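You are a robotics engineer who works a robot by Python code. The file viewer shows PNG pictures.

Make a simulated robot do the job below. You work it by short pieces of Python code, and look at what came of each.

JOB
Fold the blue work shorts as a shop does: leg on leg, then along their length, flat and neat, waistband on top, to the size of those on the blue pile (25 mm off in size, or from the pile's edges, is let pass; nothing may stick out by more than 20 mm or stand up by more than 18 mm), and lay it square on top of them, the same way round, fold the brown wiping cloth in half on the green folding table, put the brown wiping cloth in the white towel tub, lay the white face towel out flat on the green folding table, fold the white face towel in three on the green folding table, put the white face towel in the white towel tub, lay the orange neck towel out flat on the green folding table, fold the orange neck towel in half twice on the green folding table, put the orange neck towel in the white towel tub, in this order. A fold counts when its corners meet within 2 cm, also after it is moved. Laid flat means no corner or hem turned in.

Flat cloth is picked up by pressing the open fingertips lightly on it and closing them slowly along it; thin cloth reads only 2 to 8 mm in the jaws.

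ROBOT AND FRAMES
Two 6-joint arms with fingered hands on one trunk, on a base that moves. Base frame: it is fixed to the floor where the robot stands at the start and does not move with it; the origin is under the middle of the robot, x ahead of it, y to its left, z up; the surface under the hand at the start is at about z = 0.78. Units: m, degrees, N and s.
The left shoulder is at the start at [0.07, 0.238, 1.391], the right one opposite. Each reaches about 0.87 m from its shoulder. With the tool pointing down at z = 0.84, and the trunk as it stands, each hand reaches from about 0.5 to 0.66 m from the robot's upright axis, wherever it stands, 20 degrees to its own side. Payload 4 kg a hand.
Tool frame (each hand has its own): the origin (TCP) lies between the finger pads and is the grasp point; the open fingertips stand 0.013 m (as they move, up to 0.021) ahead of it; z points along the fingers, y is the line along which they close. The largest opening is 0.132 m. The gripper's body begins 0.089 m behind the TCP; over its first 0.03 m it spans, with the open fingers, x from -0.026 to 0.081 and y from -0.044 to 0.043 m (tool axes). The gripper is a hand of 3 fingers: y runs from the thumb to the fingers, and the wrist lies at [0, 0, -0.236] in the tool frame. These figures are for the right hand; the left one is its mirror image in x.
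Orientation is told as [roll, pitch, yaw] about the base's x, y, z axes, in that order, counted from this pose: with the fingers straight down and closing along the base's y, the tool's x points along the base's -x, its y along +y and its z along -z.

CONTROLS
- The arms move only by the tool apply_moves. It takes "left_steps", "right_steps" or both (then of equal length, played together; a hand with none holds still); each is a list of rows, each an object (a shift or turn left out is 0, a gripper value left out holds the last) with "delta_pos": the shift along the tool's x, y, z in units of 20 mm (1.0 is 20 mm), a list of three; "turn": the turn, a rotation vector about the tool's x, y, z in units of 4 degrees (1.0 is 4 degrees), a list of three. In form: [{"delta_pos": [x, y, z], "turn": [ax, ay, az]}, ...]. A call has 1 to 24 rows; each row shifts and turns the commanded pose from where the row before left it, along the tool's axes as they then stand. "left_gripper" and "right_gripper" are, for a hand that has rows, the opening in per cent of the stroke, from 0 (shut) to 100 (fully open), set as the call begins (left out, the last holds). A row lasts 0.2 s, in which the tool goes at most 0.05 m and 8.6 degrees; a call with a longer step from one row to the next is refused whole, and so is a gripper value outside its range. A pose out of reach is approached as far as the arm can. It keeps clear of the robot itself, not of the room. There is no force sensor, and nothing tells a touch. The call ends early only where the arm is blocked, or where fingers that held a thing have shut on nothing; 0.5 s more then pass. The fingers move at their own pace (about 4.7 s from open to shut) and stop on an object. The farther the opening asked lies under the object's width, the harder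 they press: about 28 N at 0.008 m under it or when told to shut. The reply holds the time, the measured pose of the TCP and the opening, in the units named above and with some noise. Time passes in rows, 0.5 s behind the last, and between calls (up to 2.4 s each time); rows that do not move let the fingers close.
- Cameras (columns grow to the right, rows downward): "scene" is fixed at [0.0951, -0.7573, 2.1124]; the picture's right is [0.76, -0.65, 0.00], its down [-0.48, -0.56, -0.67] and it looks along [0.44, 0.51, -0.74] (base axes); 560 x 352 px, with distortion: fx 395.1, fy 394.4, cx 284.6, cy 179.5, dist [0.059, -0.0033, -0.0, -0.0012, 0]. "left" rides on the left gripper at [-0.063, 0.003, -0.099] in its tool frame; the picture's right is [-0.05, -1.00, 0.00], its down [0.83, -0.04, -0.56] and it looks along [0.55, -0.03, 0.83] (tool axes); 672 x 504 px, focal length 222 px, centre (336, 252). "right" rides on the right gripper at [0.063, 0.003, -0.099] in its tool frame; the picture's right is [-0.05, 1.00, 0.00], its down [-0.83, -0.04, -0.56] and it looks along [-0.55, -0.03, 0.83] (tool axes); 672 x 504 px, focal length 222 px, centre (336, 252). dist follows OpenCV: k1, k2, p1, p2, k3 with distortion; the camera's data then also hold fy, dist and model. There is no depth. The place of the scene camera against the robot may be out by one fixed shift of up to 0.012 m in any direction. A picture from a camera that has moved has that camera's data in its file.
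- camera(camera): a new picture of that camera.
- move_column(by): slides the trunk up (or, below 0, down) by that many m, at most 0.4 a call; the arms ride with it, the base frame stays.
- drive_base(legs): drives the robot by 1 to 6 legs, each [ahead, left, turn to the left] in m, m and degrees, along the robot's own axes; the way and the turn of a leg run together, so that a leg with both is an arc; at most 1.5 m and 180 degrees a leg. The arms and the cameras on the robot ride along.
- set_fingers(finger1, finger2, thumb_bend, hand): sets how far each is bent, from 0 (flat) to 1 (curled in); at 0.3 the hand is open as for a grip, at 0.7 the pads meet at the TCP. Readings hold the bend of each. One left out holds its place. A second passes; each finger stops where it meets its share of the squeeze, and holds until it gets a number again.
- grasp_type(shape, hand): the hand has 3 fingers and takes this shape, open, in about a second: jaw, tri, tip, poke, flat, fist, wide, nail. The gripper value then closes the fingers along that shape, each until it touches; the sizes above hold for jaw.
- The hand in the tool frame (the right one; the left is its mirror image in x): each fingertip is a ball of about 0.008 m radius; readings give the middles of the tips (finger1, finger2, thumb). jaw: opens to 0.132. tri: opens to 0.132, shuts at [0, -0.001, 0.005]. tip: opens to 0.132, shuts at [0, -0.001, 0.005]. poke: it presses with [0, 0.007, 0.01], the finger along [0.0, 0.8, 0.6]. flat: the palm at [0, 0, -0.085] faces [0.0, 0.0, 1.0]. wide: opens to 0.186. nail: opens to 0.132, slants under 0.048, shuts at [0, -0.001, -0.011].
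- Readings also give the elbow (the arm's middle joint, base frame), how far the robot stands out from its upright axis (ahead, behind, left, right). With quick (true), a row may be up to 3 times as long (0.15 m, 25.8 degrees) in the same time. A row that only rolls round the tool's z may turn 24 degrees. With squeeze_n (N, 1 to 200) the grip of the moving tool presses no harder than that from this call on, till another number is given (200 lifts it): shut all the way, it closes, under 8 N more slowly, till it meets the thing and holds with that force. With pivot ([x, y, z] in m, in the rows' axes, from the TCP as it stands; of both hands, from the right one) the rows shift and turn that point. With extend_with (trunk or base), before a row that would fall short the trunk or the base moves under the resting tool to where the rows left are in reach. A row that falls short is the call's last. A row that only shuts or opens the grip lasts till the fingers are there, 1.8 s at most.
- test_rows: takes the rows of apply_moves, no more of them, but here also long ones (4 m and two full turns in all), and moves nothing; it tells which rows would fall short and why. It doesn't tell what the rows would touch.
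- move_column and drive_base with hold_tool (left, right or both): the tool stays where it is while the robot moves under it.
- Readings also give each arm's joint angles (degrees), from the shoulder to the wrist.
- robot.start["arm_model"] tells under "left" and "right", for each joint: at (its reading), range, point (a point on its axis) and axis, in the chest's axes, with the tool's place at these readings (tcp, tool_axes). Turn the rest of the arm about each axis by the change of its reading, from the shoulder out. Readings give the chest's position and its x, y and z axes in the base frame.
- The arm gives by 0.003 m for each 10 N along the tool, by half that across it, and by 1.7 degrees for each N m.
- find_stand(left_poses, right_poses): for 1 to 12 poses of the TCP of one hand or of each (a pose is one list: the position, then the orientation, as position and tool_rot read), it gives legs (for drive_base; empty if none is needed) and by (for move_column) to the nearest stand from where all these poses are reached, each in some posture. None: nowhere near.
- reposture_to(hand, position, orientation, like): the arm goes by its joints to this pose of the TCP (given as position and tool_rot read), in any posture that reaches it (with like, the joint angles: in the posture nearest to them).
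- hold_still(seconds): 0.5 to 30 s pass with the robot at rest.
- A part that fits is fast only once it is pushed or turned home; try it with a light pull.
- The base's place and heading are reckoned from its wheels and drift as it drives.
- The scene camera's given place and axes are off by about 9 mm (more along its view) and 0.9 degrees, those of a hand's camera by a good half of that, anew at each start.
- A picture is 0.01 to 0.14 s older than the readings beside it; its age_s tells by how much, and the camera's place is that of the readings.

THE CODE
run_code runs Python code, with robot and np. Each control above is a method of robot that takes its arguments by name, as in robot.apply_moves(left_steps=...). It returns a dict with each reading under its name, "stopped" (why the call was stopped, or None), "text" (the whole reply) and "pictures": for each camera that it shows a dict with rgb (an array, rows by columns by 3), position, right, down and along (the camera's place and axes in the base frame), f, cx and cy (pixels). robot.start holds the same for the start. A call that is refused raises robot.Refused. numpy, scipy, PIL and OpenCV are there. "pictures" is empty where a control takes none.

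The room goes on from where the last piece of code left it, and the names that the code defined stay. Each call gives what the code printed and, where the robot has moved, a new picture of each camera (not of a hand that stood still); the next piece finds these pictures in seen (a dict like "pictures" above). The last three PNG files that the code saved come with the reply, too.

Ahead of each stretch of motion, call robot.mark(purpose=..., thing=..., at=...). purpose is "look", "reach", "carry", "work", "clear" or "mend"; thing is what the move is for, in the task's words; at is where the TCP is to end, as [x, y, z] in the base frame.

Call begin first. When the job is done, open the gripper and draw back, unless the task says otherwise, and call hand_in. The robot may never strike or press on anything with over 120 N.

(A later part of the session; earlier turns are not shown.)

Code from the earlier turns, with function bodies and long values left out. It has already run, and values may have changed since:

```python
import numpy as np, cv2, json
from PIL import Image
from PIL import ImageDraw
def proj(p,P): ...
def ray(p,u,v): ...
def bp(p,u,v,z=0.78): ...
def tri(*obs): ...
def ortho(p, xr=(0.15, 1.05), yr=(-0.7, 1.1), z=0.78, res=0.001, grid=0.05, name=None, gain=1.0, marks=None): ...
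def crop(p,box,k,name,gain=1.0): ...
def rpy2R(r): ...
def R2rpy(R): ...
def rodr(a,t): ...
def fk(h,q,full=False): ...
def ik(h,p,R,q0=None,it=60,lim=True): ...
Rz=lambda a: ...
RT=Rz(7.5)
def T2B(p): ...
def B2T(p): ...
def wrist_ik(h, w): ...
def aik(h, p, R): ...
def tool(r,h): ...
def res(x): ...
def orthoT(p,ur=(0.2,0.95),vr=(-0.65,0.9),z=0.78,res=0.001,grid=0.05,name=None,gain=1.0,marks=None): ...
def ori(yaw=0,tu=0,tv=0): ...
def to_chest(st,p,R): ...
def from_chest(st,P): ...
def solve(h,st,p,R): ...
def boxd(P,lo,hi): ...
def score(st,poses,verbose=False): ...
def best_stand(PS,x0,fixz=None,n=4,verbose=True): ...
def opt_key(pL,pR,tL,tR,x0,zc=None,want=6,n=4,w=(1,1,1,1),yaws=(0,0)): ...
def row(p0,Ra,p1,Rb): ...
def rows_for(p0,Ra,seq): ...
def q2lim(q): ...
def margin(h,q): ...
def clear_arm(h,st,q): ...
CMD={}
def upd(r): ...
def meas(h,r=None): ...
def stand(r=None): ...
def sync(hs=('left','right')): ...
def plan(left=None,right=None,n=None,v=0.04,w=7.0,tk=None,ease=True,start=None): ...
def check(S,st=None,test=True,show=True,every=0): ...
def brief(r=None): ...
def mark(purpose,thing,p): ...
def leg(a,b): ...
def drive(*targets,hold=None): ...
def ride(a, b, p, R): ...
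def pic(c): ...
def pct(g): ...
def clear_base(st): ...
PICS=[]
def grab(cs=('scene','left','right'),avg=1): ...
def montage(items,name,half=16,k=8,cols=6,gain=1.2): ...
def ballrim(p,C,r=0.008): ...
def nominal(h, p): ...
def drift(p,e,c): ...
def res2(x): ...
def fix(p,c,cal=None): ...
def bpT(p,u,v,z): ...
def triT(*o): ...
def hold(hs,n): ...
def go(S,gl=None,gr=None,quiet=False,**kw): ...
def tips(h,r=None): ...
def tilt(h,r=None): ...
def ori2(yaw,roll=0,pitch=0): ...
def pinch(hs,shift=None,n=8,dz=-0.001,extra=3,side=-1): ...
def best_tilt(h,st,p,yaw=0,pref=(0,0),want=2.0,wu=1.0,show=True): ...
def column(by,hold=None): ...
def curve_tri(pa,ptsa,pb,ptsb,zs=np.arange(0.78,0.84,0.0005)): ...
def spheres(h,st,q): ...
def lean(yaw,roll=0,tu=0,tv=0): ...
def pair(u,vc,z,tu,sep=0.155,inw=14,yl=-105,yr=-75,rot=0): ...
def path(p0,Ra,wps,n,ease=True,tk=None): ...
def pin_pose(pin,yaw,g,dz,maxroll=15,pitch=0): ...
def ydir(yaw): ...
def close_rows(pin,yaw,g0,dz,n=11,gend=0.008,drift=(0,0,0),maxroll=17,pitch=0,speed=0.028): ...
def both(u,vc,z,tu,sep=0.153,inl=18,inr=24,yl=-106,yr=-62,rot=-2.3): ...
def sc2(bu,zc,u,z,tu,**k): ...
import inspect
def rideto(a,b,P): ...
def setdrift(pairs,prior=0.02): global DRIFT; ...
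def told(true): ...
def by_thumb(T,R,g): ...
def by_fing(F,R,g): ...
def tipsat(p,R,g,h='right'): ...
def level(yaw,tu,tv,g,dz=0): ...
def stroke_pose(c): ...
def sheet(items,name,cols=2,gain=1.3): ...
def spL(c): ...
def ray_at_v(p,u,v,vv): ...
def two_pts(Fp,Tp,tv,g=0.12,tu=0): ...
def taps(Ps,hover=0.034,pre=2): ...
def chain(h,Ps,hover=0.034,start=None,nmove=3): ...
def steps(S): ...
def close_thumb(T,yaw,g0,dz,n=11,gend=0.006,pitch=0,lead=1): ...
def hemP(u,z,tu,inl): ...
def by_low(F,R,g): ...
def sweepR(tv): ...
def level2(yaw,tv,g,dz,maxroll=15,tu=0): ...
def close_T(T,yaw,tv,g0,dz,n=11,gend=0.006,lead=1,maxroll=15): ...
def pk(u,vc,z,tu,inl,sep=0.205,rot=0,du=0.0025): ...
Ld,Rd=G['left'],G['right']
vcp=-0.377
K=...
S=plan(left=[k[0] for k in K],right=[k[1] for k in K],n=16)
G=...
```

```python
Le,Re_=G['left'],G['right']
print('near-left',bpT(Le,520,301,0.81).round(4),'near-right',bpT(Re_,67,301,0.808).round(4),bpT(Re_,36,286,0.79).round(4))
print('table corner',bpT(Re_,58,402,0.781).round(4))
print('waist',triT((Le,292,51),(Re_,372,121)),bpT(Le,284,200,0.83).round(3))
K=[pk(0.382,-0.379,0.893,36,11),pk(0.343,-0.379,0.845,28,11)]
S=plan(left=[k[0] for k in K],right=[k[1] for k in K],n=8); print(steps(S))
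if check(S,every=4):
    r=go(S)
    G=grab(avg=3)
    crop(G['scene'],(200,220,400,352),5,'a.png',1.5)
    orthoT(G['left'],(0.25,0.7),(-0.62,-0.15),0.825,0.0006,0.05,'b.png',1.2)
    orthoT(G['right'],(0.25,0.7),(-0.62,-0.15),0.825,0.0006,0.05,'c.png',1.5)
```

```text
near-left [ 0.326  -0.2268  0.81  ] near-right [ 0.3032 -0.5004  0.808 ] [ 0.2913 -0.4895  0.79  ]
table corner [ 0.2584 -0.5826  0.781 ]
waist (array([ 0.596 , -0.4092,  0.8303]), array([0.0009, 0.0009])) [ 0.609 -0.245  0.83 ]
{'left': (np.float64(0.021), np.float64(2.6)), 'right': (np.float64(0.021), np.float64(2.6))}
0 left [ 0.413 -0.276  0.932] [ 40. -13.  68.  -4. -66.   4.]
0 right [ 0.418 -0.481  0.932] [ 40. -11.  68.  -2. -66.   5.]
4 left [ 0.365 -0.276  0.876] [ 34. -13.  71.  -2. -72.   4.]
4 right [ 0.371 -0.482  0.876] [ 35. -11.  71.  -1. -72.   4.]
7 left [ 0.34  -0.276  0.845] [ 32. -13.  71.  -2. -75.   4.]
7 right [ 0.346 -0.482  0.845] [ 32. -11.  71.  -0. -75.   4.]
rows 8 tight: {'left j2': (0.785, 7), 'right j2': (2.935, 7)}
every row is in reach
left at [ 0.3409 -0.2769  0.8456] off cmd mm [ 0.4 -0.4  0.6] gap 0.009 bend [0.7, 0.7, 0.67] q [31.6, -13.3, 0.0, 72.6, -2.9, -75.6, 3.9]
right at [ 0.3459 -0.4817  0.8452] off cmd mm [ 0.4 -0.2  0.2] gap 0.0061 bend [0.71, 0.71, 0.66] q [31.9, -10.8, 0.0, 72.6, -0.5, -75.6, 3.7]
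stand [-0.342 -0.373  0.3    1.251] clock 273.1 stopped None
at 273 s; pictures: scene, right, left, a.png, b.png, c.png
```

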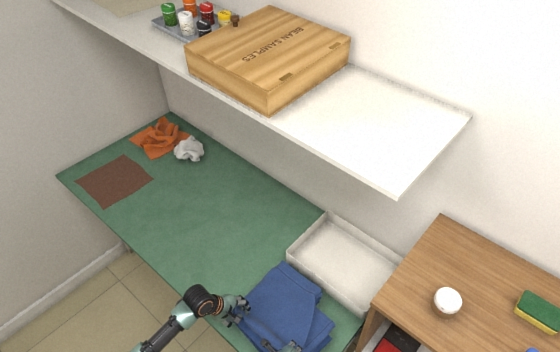

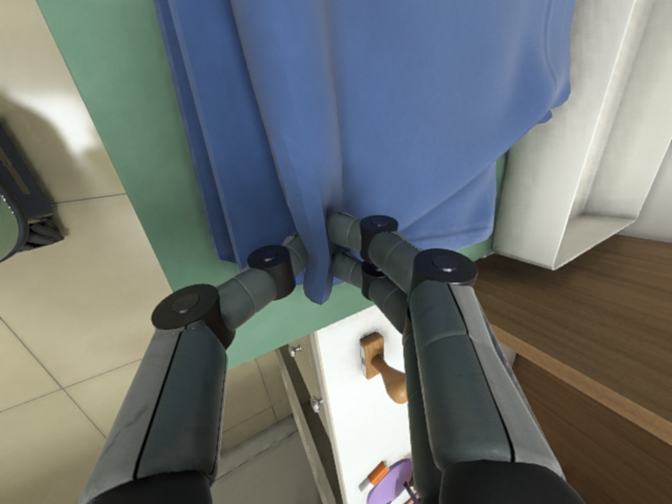

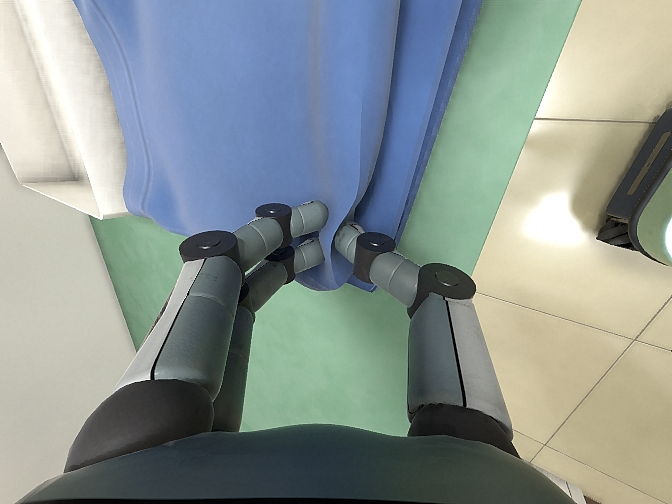

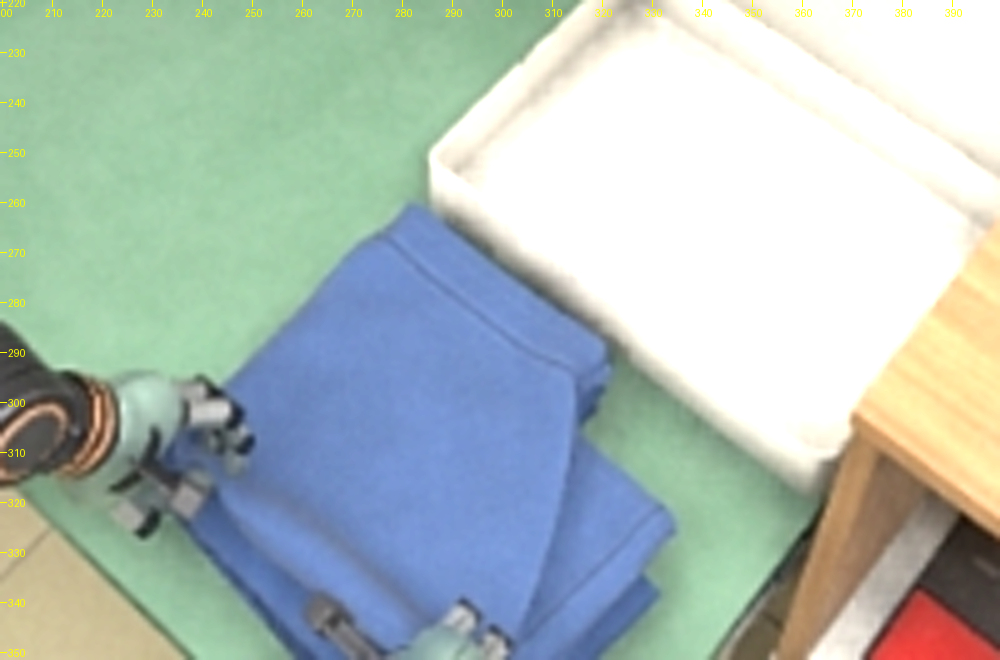

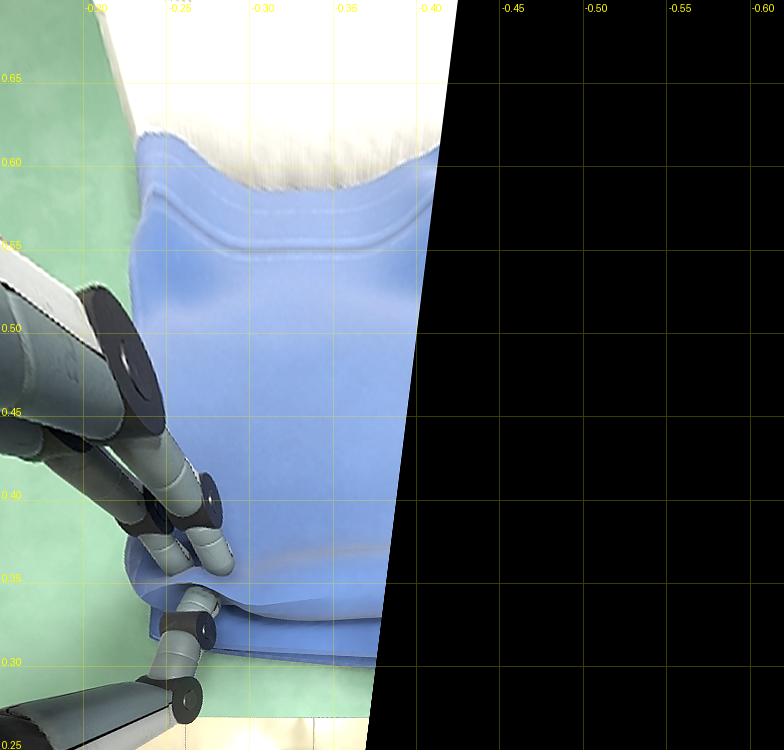

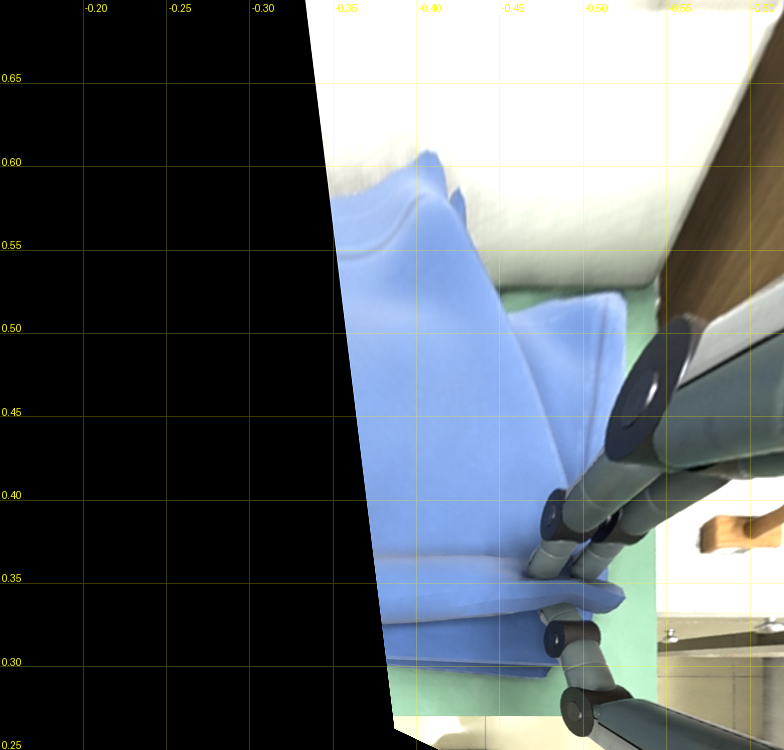

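```python
setdrift([((0.318,-0.234),(0.312,-0.229)),((0.574,-0.426),(0.568,-0.421))],prior=0.5)
G=grab(avg=4); Lf,Rf,Sf=G['left'],G['right'],G['scene']
crop(Lf,(40,0,420,320),3,'a.png',1.1); crop(Rf,(200,0,600,330),3,'b.png',1.4); crop(Sf,(220,250,350,352),8,'c.png',1.6)
print('waist L',triT((Lf,128,209),(Sf,282,260.5)))
print('waist R',triT((Rf,570,95),(Sf,321,290)))
print('hem',triT((Rf,492,235),(Sf,334.5,324)))
```

```text
DRIFT [-0.0066  0.0042 -0.    ] res mm [ 0.  0.  0.  0. -0.]
waist L (array([ 0.5778, -0.2429,  0.8402]), array([0.0026, 0.0026]))
waist R (array([ 0.5851, -0.4147,  0.8342]), array([0.004, 0.004]))
hem (array([ 0.5239, -0.5237,  0.8255]), array([0.0012, 0.0012]))
at 276 s; pictures: a.png, b.png, c.png
```

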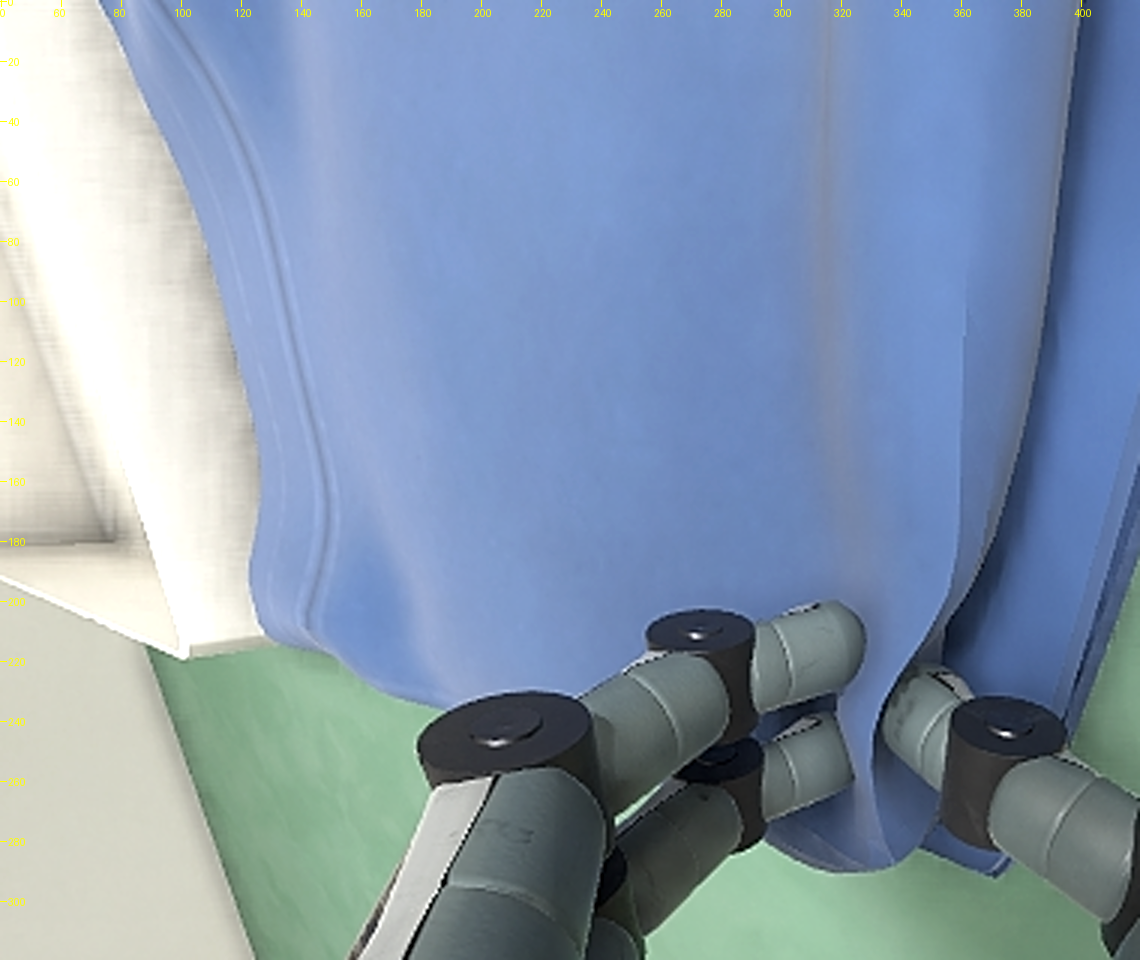

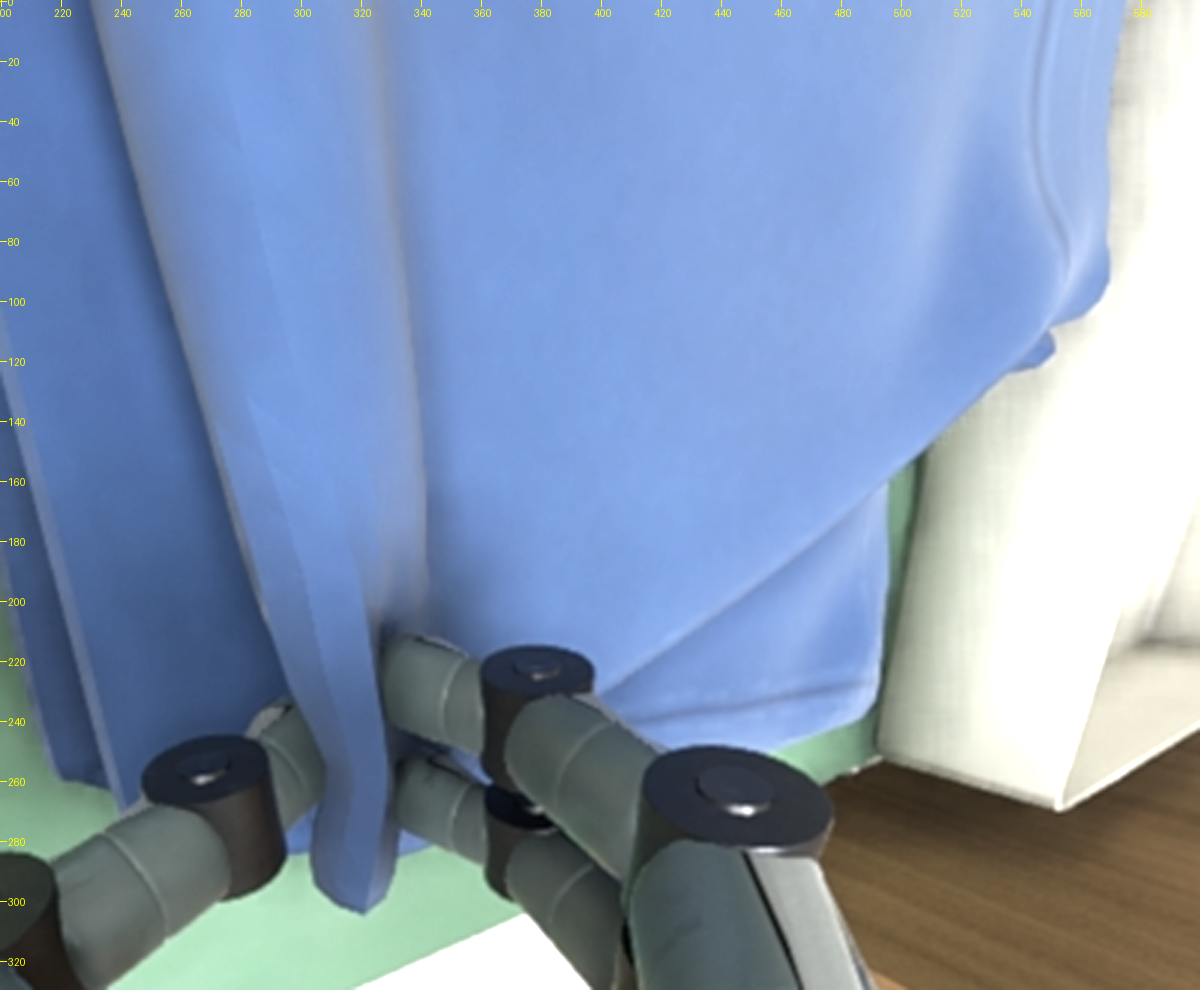

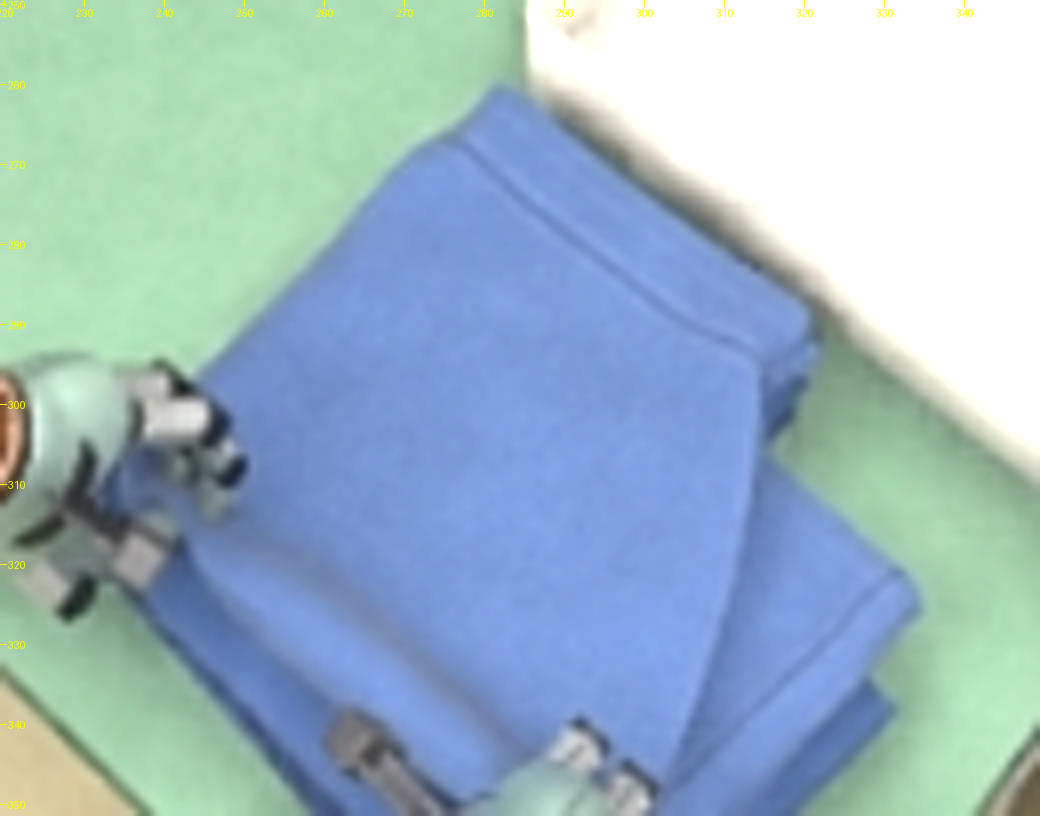

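```python
PLk=(np.array([0.336,-0.2765,0.839]),ori(-90,22,-14)); PRk=(np.array([0.332,-0.4815,0.839]),ori(-90,22,13))
S=plan(left=[PLk],right=[PRk],n=3)
def lowF(P,g):
    t=tipsat(*P,g); return t[:2][t[:2,2].argmin()]
FL=lowF(PLk,0.009); FR=lowF(PRk,0.006); print(FL,FR)
SS={'left':[],'right':[]}; n=8
for i in range(n):
    gg=min(0.046,0.008+0.0056*(i+0.5)); f=(i+1)/n
    SS['left'].append(by_low(FL+[-0.008*f,0,0.003*f],ori(-90,22-12*f,-14),gg))
    SS['right'].append(by_low(FR+[-0.008*f,0,0.003*f],ori(-90,22-12*f,13),gg))
for z in(0.833,0.830,0.830):
    SS['left'].append(by_low([FL[0]-0.010,FL[1],z],ori(-90,10,-14),0.046)); SS['right'].append(by_low([FR[0]-0.010,FR[1],z],ori(-90,10,13),0.046))
if check({h:S[h]+SS[h] for h in S}):
    r=go(S,quiet=True)
    mark('work','blue work shorts',SS['left'][-1][0])
    r=go(SS,gl=pct(0.046),gr=pct(0.046)); print(tips('left'),tips('right'))
    G=grab(avg=3)
    crop(G['left'],(40,0,480,330),2.6,'a.png',1.1); crop(G['right'],(180,0,620,330),2.6,'b.png',1.4); crop(G['scene'],(220,250,350,352),8,'c.png',1.6)
```

```text
[ 0.3495381  -0.26547879  0.83612724] [ 0.34410967 -0.49254883  0.83575513]
rows 14 tight: {'left j2': (1.706, 0), 'right j2': (3.433, 0)}
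every row is in reach
left at [ 0.309  -0.277   0.8334] off cmd mm [ 0.6 -0.4  1. ] gap 0.047 bend [0.56, 0.56, 0.56] q [39.6, -10.0, 0.0, 61.5, 5.4, -89.7, 5.7]
right at [ 0.3031 -0.4813  0.8327] off cmd mm [0.1 0.1 0.5] gap 0.0474 bend [0.56, 0.56, 0.55] q [38.1, -8.8, 0.0, 64.5, 5.2, -91.7, 5.7]
stand [-0.342 -0.373  0.3    1.251] clock 282.2 stopped None
[[ 0.34   -0.2891  0.8366]
 [ 0.3421 -0.2656  0.8308]
 [ 0.2778 -0.2783  0.8236]] [[ 0.3342 -0.4683  0.8363]
 [ 0.3345 -0.492   0.83  ]
 [ 0.2711 -0.4794  0.8238]]
at 282 s; pictures: scene, right, left, a.png, b.png, c.png
```

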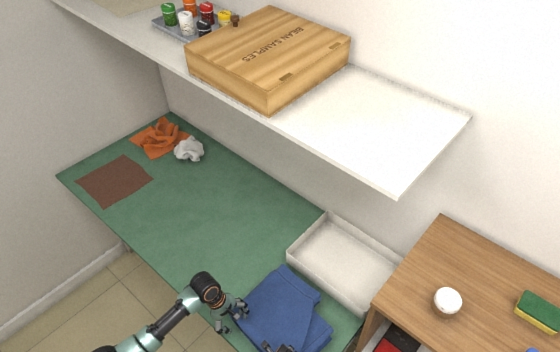

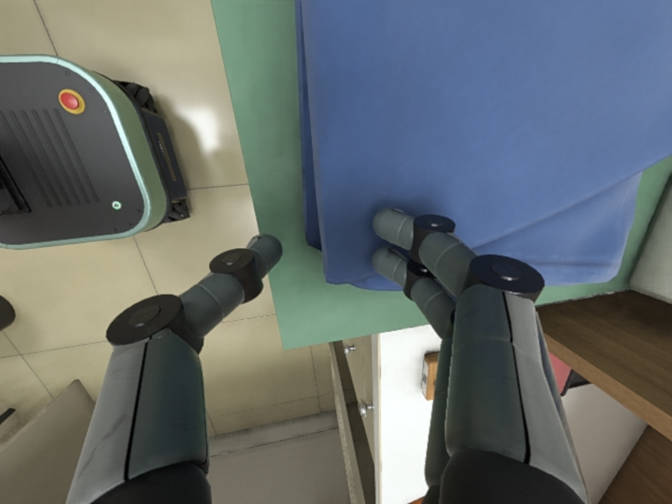

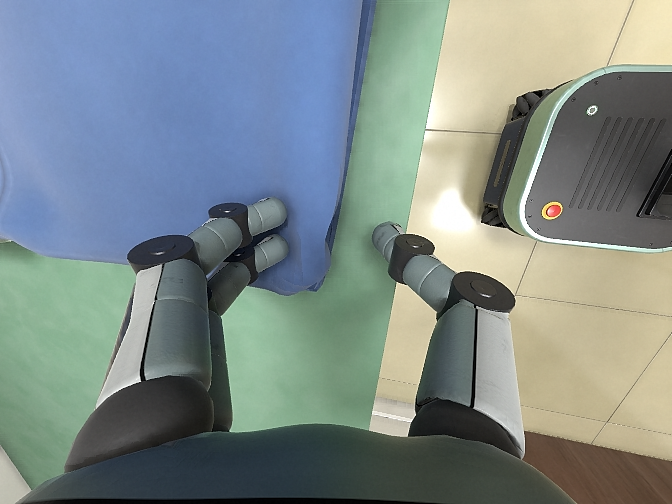

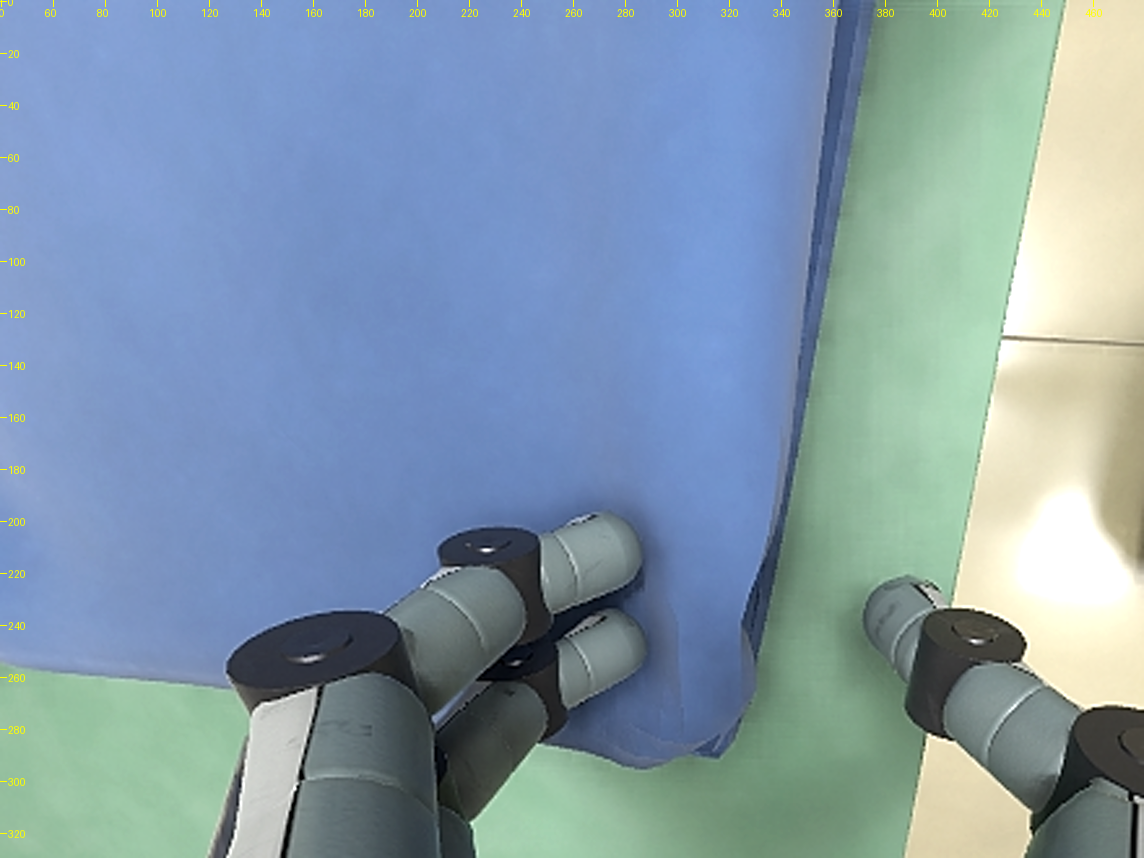

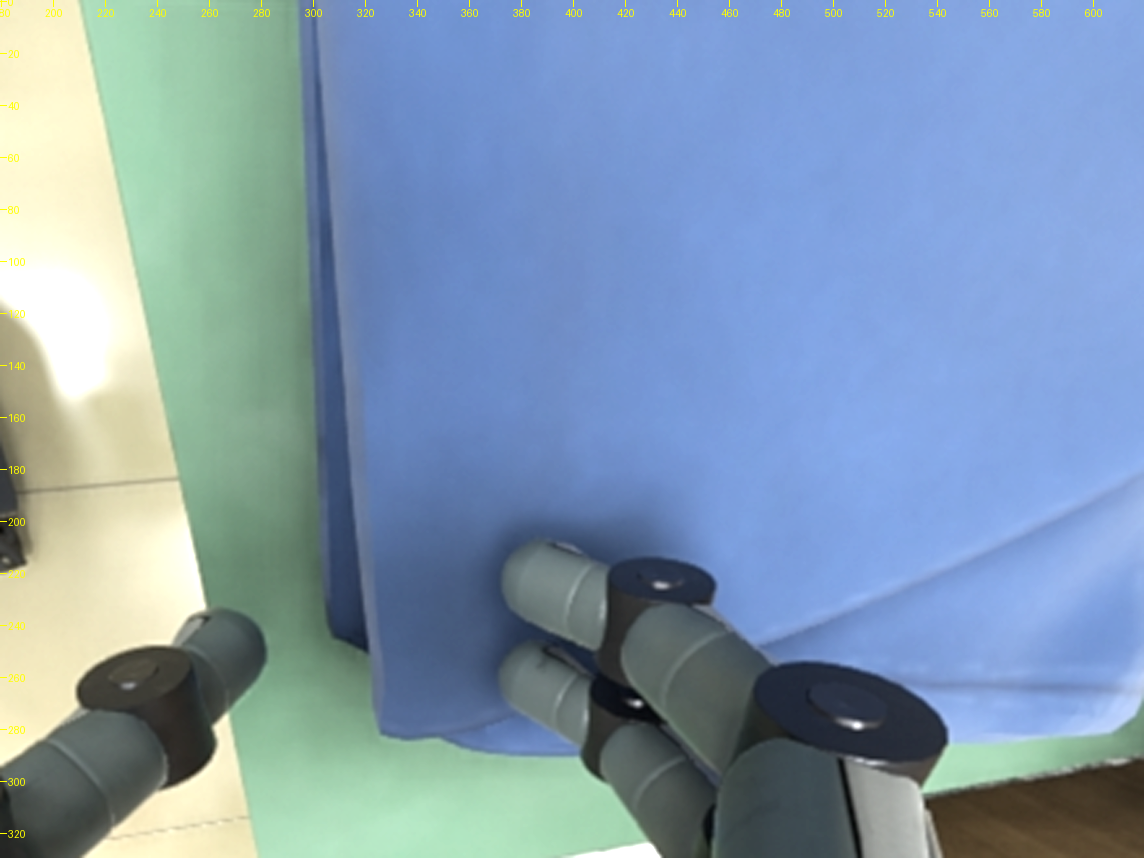

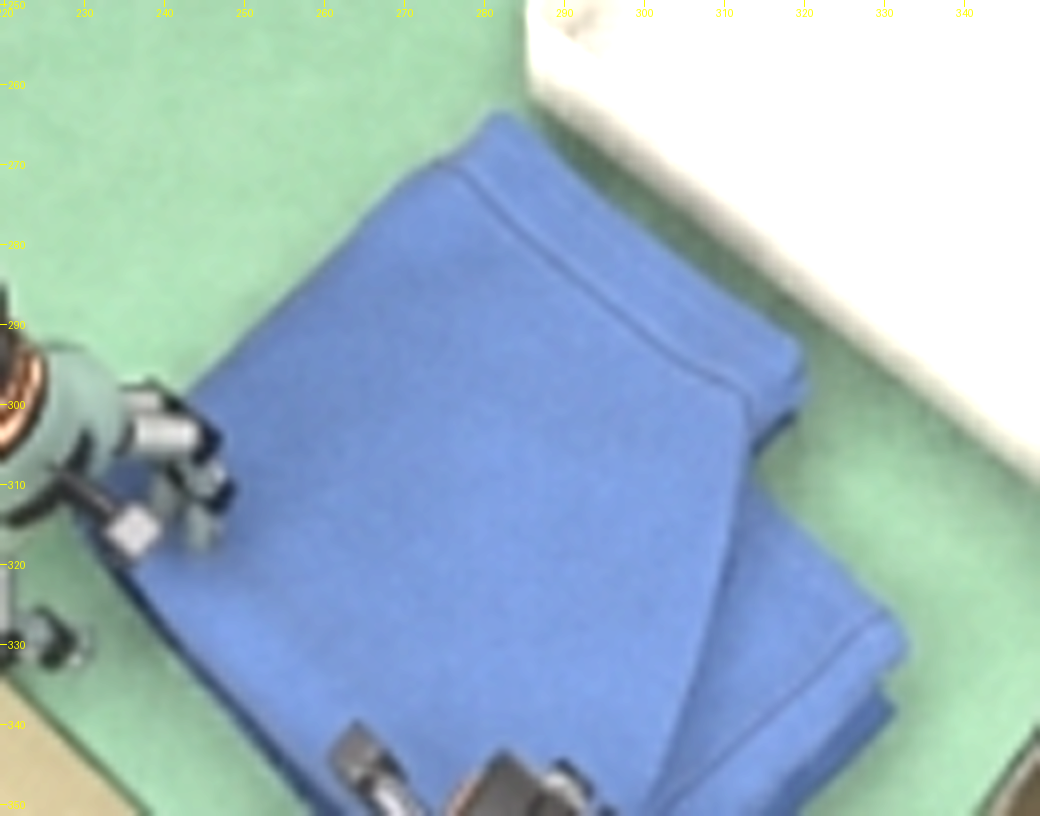

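```python
S=plan(left=[(CMD['left'][0]+[0.002,0,0.03],CMD['left'][1]),(np.array([0.34,-0.25,0.93]),ori(-90,18,-18))],right=[(CMD['right'][0]+[0.002,0,0.03],CMD['right'][1]),(np.array([0.34,-0.50,0.93]),ori(-90,18,18))],n=7)
if check(S):
    mark('clear','blue work shorts',[0.34,-0.375,0.93])
    r=go(S,gl=pct(0.10),gr=pct(0.10))
    G=grab(avg=5); Lg,Rg,Sg=G['left'],G['right'],G['scene']
    crop(Lg,(100,0,480,300),3.2,'a.png',1.1); crop(Rg,(190,0,570,320),3.2,'b.png',1.4); crop(Sg,(220,250,350,352),8,'c.png',1.6)
```

```text
rows 7 tight: {'left j2': (5.939, 0), 'right j2': (6.516, 0)}
every row is in reach
left at [ 0.3402 -0.2513  0.9291] off cmd mm [ 0.2 -1.3 -0.9] gap 0.1008 bend [0.4, 0.39, 0.39] q [43.3, -6.0, 0.0, 71.5, 12.3, -95.4, 6.3]
right at [ 0.3403 -0.5     0.9304] off cmd mm [ 0.3 -0.   0.4] gap 0.0998 bend [0.4, 0.4, 0.4] q [42.8, -4.7, 0.0, 72.7, 13.3, -95.9, 6.4]
stand [-0.342 -0.373  0.3    1.251] clock 284.7 stopped None
at 285 s; pictures: scene, right, left, a.png, b.png, c.png
```

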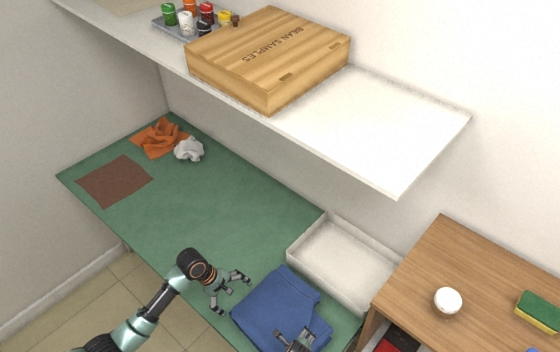

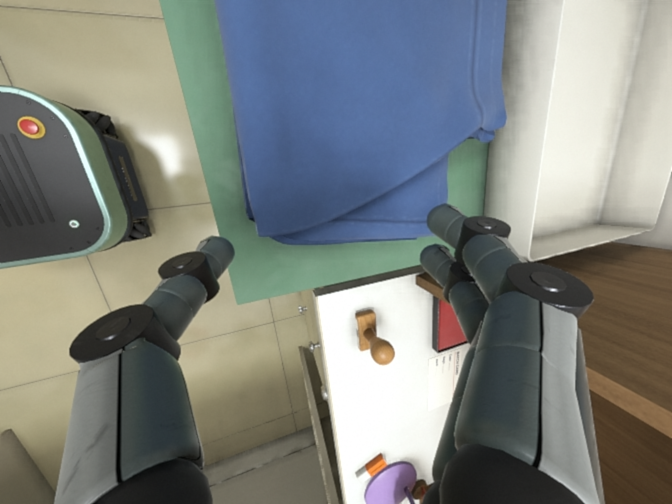

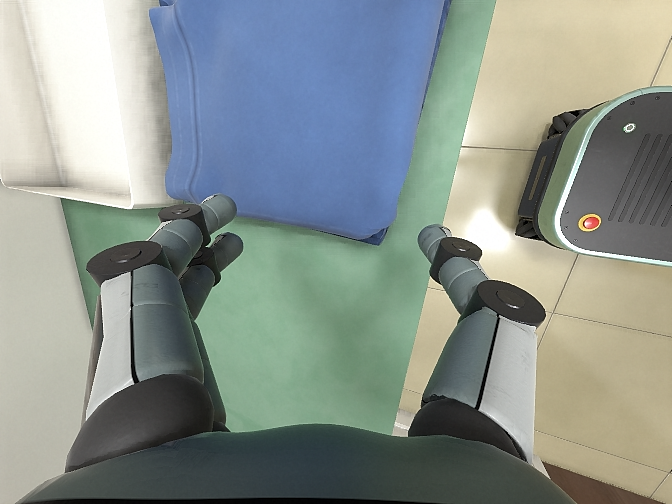

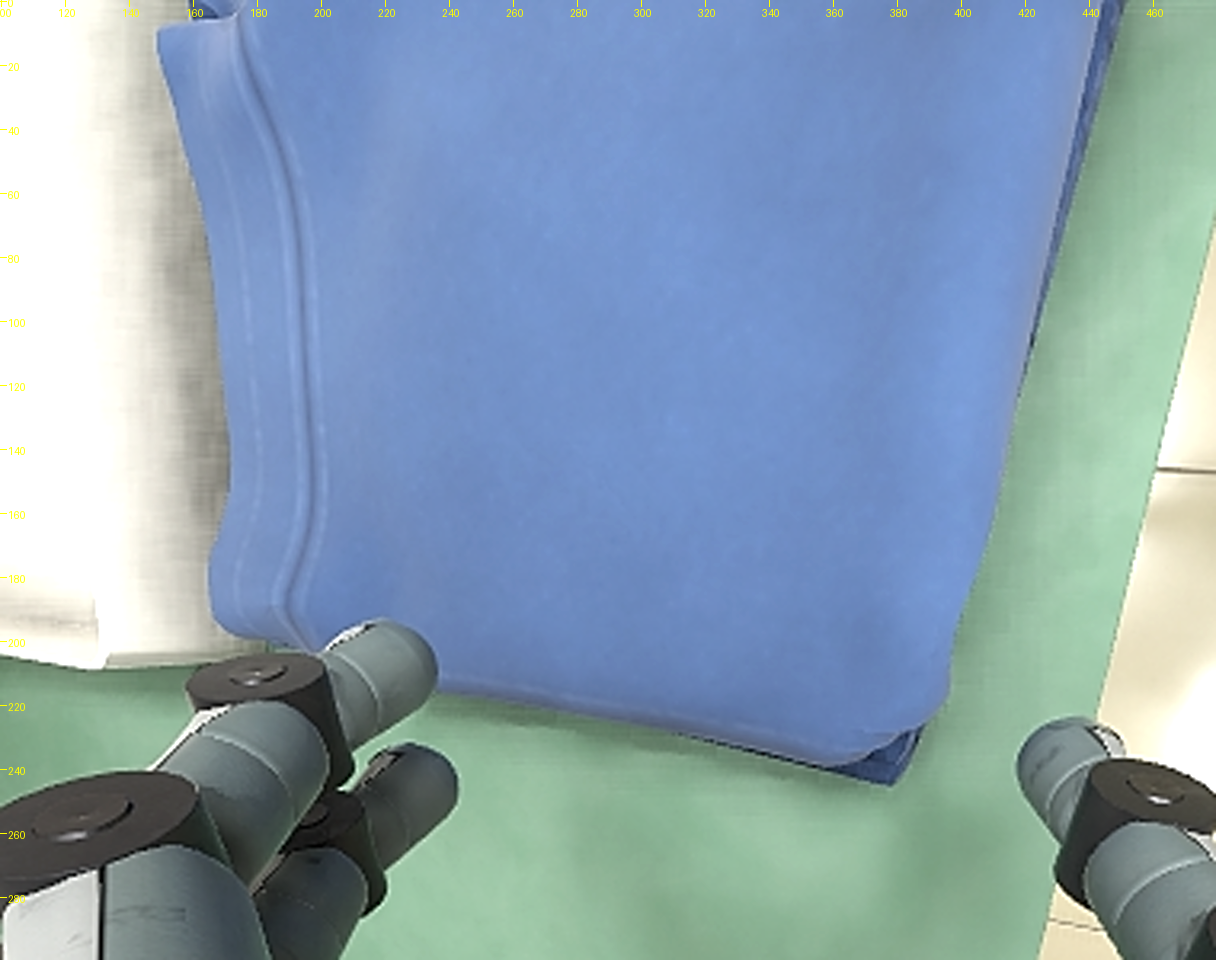

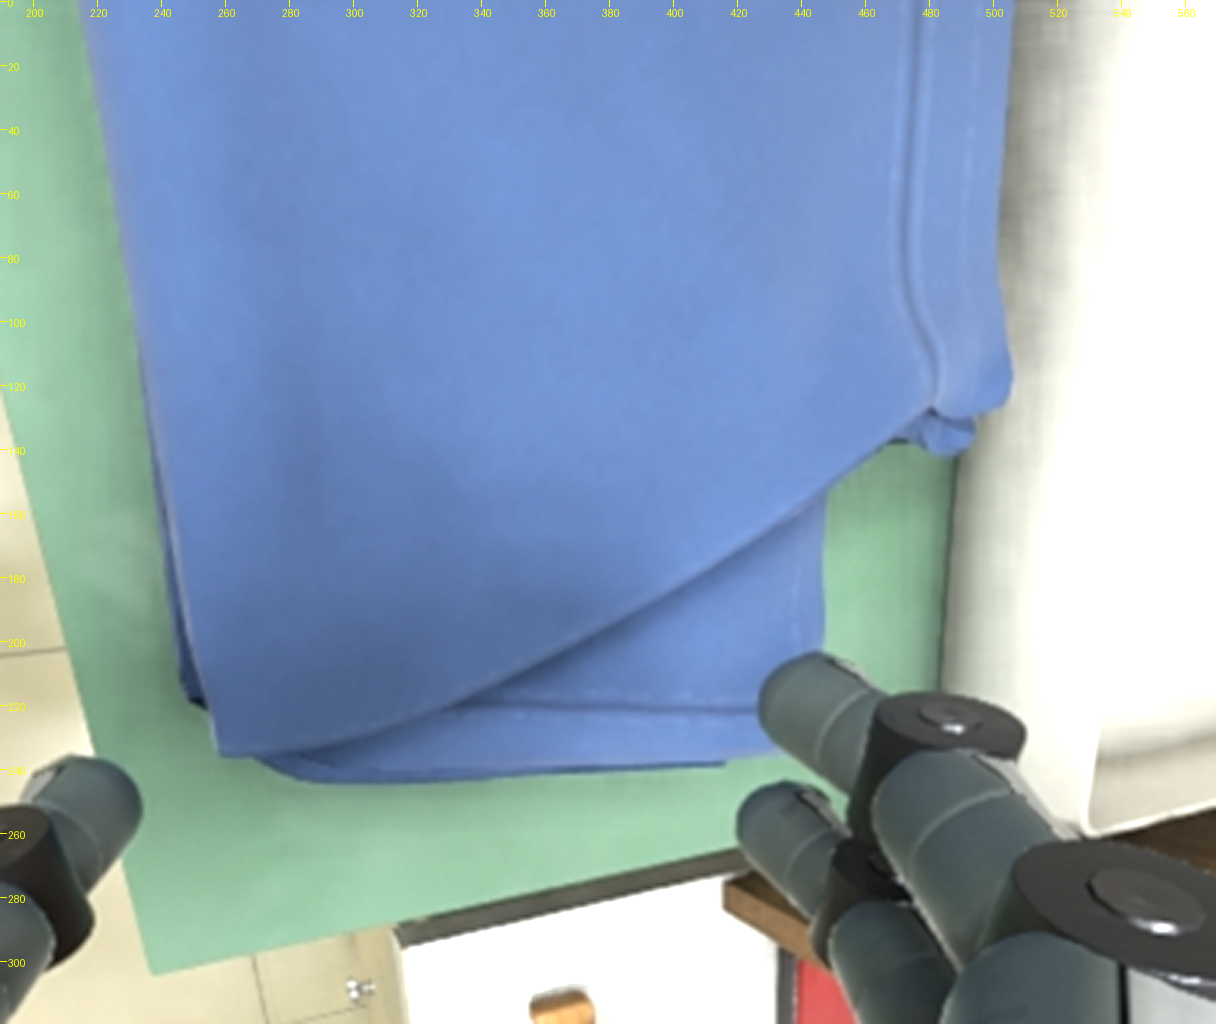

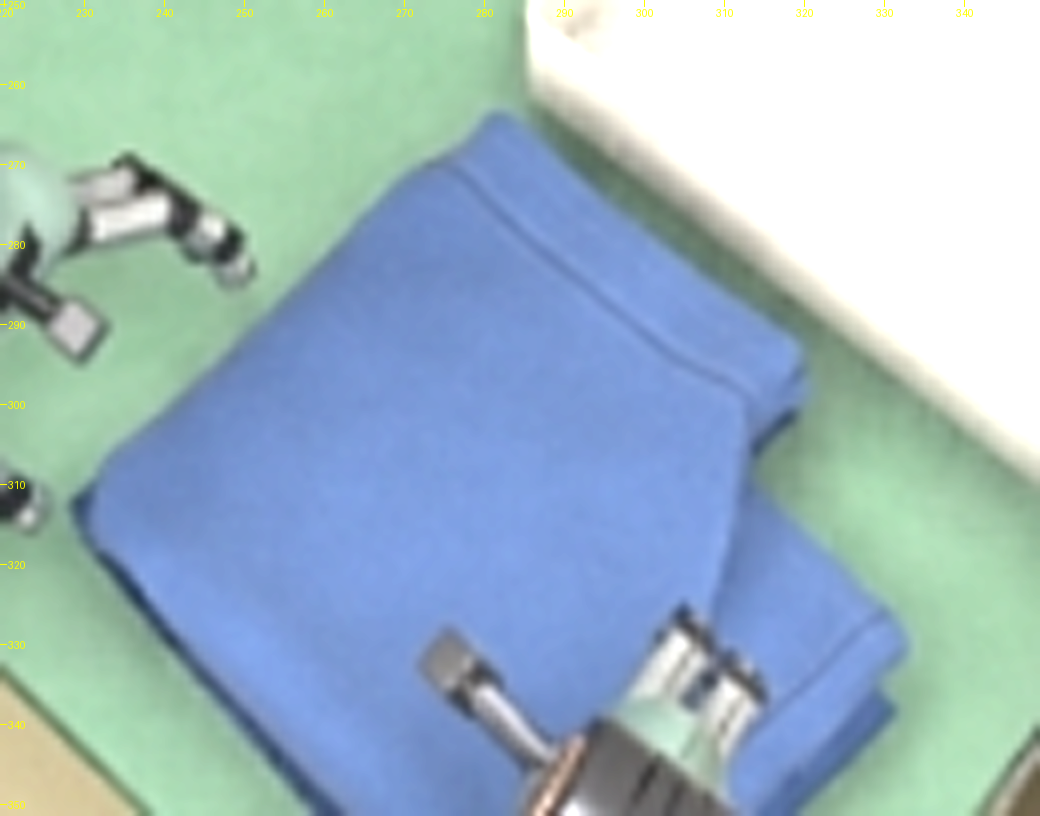

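```python
G=grab(avg=16); Lg,Rg,Sg=G['left'],G['right'],G['scene']
print('waist R',triT((Lg,149,10),(Rg,505.5,121)),triT((Lg,149,10),(Sg,319.5,294)))
print('waist L',triT((Lg,165,189),(Sg,282,263.5)))
print('seam L',triT((Lg,190,190),(Sg,277,271)))
print('seam R',triT((Lg,173,8),(Rg,481,126)))
print('seam',curve_tri(Lg,[(179,25),(188,50),(192,70),(194,100),(196,130),(197,155),(193,180)],Sg,[(276,270),(285,278),(295,286.5),(304,294),(311,297.5),(313,300)],np.arange(0.8,0.86,0.0005)))
from scipy.ndimage import gaussian_filter,map_coordinates,uniform_filter
def sweep(views,ur,vr,zr,res=0.001,hp=4,win=14,masks=None):
    us=np.arange(ur[1],ur[0],-res); vs=np.arange(vr[1],vr[0],-res); U,V=np.meshgrid(us,vs,indexing='ij'); zs=np.arange(*zr,0.001); sc=[]
    gs=[p['rgb'].astype(float).mean(2) for p in views]
    ms=[(p['rgb'][...,2].astype(float)>1.35*p['rgb'][...,0]+5).astype(float) if masks is None else masks[i] for i,p in enumerate(views)]
    for z in zs:
        X=np.stack([U,V,np.full_like(U,z)],-1).reshape(-1,3)@RT.T; ims=[];ok=[]
        for p,g_,m in zip(views,gs,ms):
            uv=proj(p,X); im=map_coordinates(np.log(g_+5),[uv[:,1],uv[:,0]],order=1,mode='nearest').reshape(U.shape)
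            o=map_coordinates(m,[uv[:,1],uv[:,0]],order=1,mode='constant').reshape(U.shape)
            o=(gaussian_filter(o,hp)>0.97).astype(float)
            d=gaussian_filter(im,1.0)-gaussian_filter(im,hp); d=np.clip(d,-0.008,0.008)
            ims.append(d*o); ok.append(o)
        num=0;den=0
        for i in range(len(views)):
            for j in range(i):
                w=ok[i]*ok[j]; ww=gaussian_filter(w,win)
                c=gaussian_filter(ims[i]*ims[j],win)/np.sqrt(gaussian_filter(ims[i]**2*w,win)*gaussian_filter(ims[j]**2*w,win)+1e-14)
                num=num+c*ww*(ww>0.3); den=den+ww*(ww>0.3)
        sc.append(num/(den+0.2))
    sc=np.array(sc); return us,vs,zs[sc.argmax(0)],sc.max(0)
def showmap(us,vs,Z,C,zr,name,thr=0.25,k=3):
    im=cv2.applyColorMap(np.clip((Z-zr[0])/(zr[1]-zr[0])*255,0,255).astype(np.uint8),cv2.COLORMAP_JET)[...,::-1].copy(); im[C<thr]=60
    im=cv2.resize(im,None,fx=k,fy=k,interpolation=cv2.INTER_NEAREST); I=Image.fromarray(im); D=ImageDraw.Draw(I)
    for i in range(10,len(us),20):
        D.text((0,i*k),'%.2f'%us[i],fill=(255,255,255))
        for j in range(10,len(vs),20):
            if C[i,j]>=thr: D.text((j*k-8,i*k-4),'%d'%round((Z[i,j]-0.8)*1000),fill=(0,0,0))
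    for j in range(10,len(vs),20): D.text((j*k-12,0),'%.2f'%vs[j],fill=(255,255,255))
    I.save(name)
prev=[o for t,o in PICS if abs(t-282.2)<0.2][-1]
views=[Lg,Rg,fix(prev['left'],'left'),fix(prev['right'],'right')]
us,vs,Z,C=sweep(views,(0.29,0.60),(-0.55,-0.21),(0.805,0.86))
showmap(us,vs,Z,C,(0.81,0.85),'a.png')
```

```text
waist R (array([ 0.5669, -0.4203,  0.8389]), array([0.001, 0.001])) (array([ 0.5701, -0.4234,  0.836 ]), array([0.0018, 0.0018]))
waist L (array([ 0.564 , -0.2542,  0.8479]), array([0.0024, 0.0024]))
seam L (array([ 0.5318, -0.2578,  0.8437]), array([0.0007, 0.0007]))
seam R (array([ 0.5418, -0.4226,  0.8338]), array([0.0021, 0.0021]))
seam [[ 0.5397 -0.4105  0.8335  0.0181]
 [ 0.5402 -0.395   0.825   0.0377]
 [ 0.5369 -0.3778  0.825   0.0628]
 [ 0.5375 -0.351   0.8245  0.0364]
 [ 0.5382 -0.3222  0.824   0.031 ]
 [ 0.5381 -0.2964  0.825   0.0593]
 [ 0.5356 -0.269   0.835   0.0725]]
at 285 s; pictures: a.png
```

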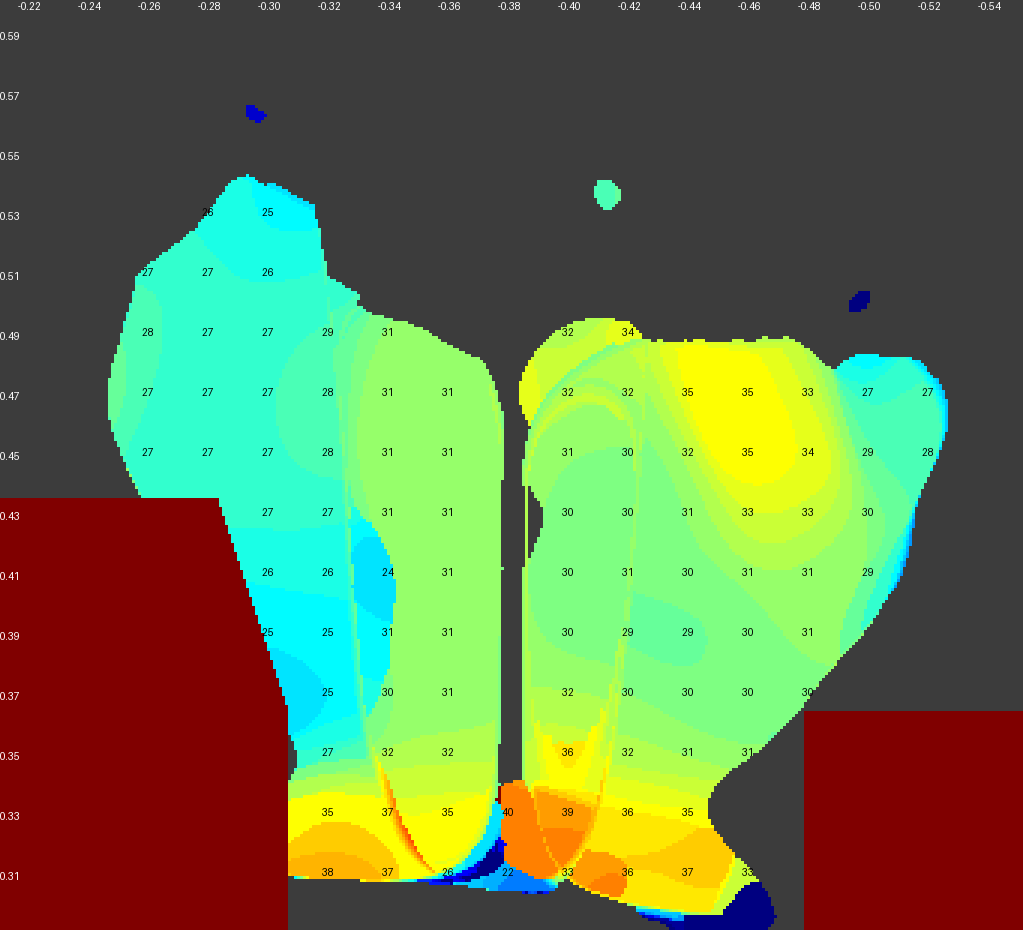

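```python
_proj=proj
src=inspect.getsource(sweep).replace("uv=proj(p,X);","uv=np.nan_to_num(proj(p,X),nan=-1000);")
exec(src)
us,vs,Z,C=sweep([Lg,fix(prev['left'],'left')],(0.29,0.60),(-0.40,-0.21),(0.805,0.865),win=8,hp=3)
showmap(us,vs,Z,C,(0.81,0.85),'a1.png',thr=0.2)
us,vs,Z,C=sweep([Rg,fix(prev['right'],'right')],(0.29,0.60),(-0.55,-0.36),(0.805,0.865),win=8,hp=3)
showmap(us,vs,Z,C,(0.81,0.85),'a2.png',thr=0.2)
Image.fromarray(np.hstack([np.array(Image.open('a1.png')),np.array(Image.open('a2.png'))])).save('a.png')
print('left edge',curve_tri(Lg,[(238,216),(280,221),(320,230),(355,237),(375,232),(390,225),(396,205),(402,180),(412,140)],Sg,[(275,269.5),(268,274),(260,283),(250,293),(240,301),(233,306),(230.5,312),(231,316),(236,321),(245,332),(255,343)],np.arange(0.8,0.87,0.0005)))
print('fold R',triT((Rg,258,235),(fix(prev['right'],'right'),326,282)))
```

```text
left edge [[ 0.489  -0.2332  0.82    0.0328]
 [ 0.4335 -0.235   0.82    0.0877]
 [ 0.386  -0.2316  0.8185  0.0108]
 [ 0.3437 -0.2343  0.838   0.0314]
 [ 0.3241 -0.2452  0.8575  0.0112]
 [ 0.3145 -0.2471  0.817   0.0274]
 [ 0.3119 -0.2672  0.8265  0.0259]
 [ 0.3105 -0.2893  0.8245  0.0078]
 [ 0.308  -0.3235  0.8175  0.0464]]
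fold R (array([ 0.2992, -0.5024,  0.8244]), array([0., 0.]))
at 285 s; pictures: a1.png, a2.png, a.png
```

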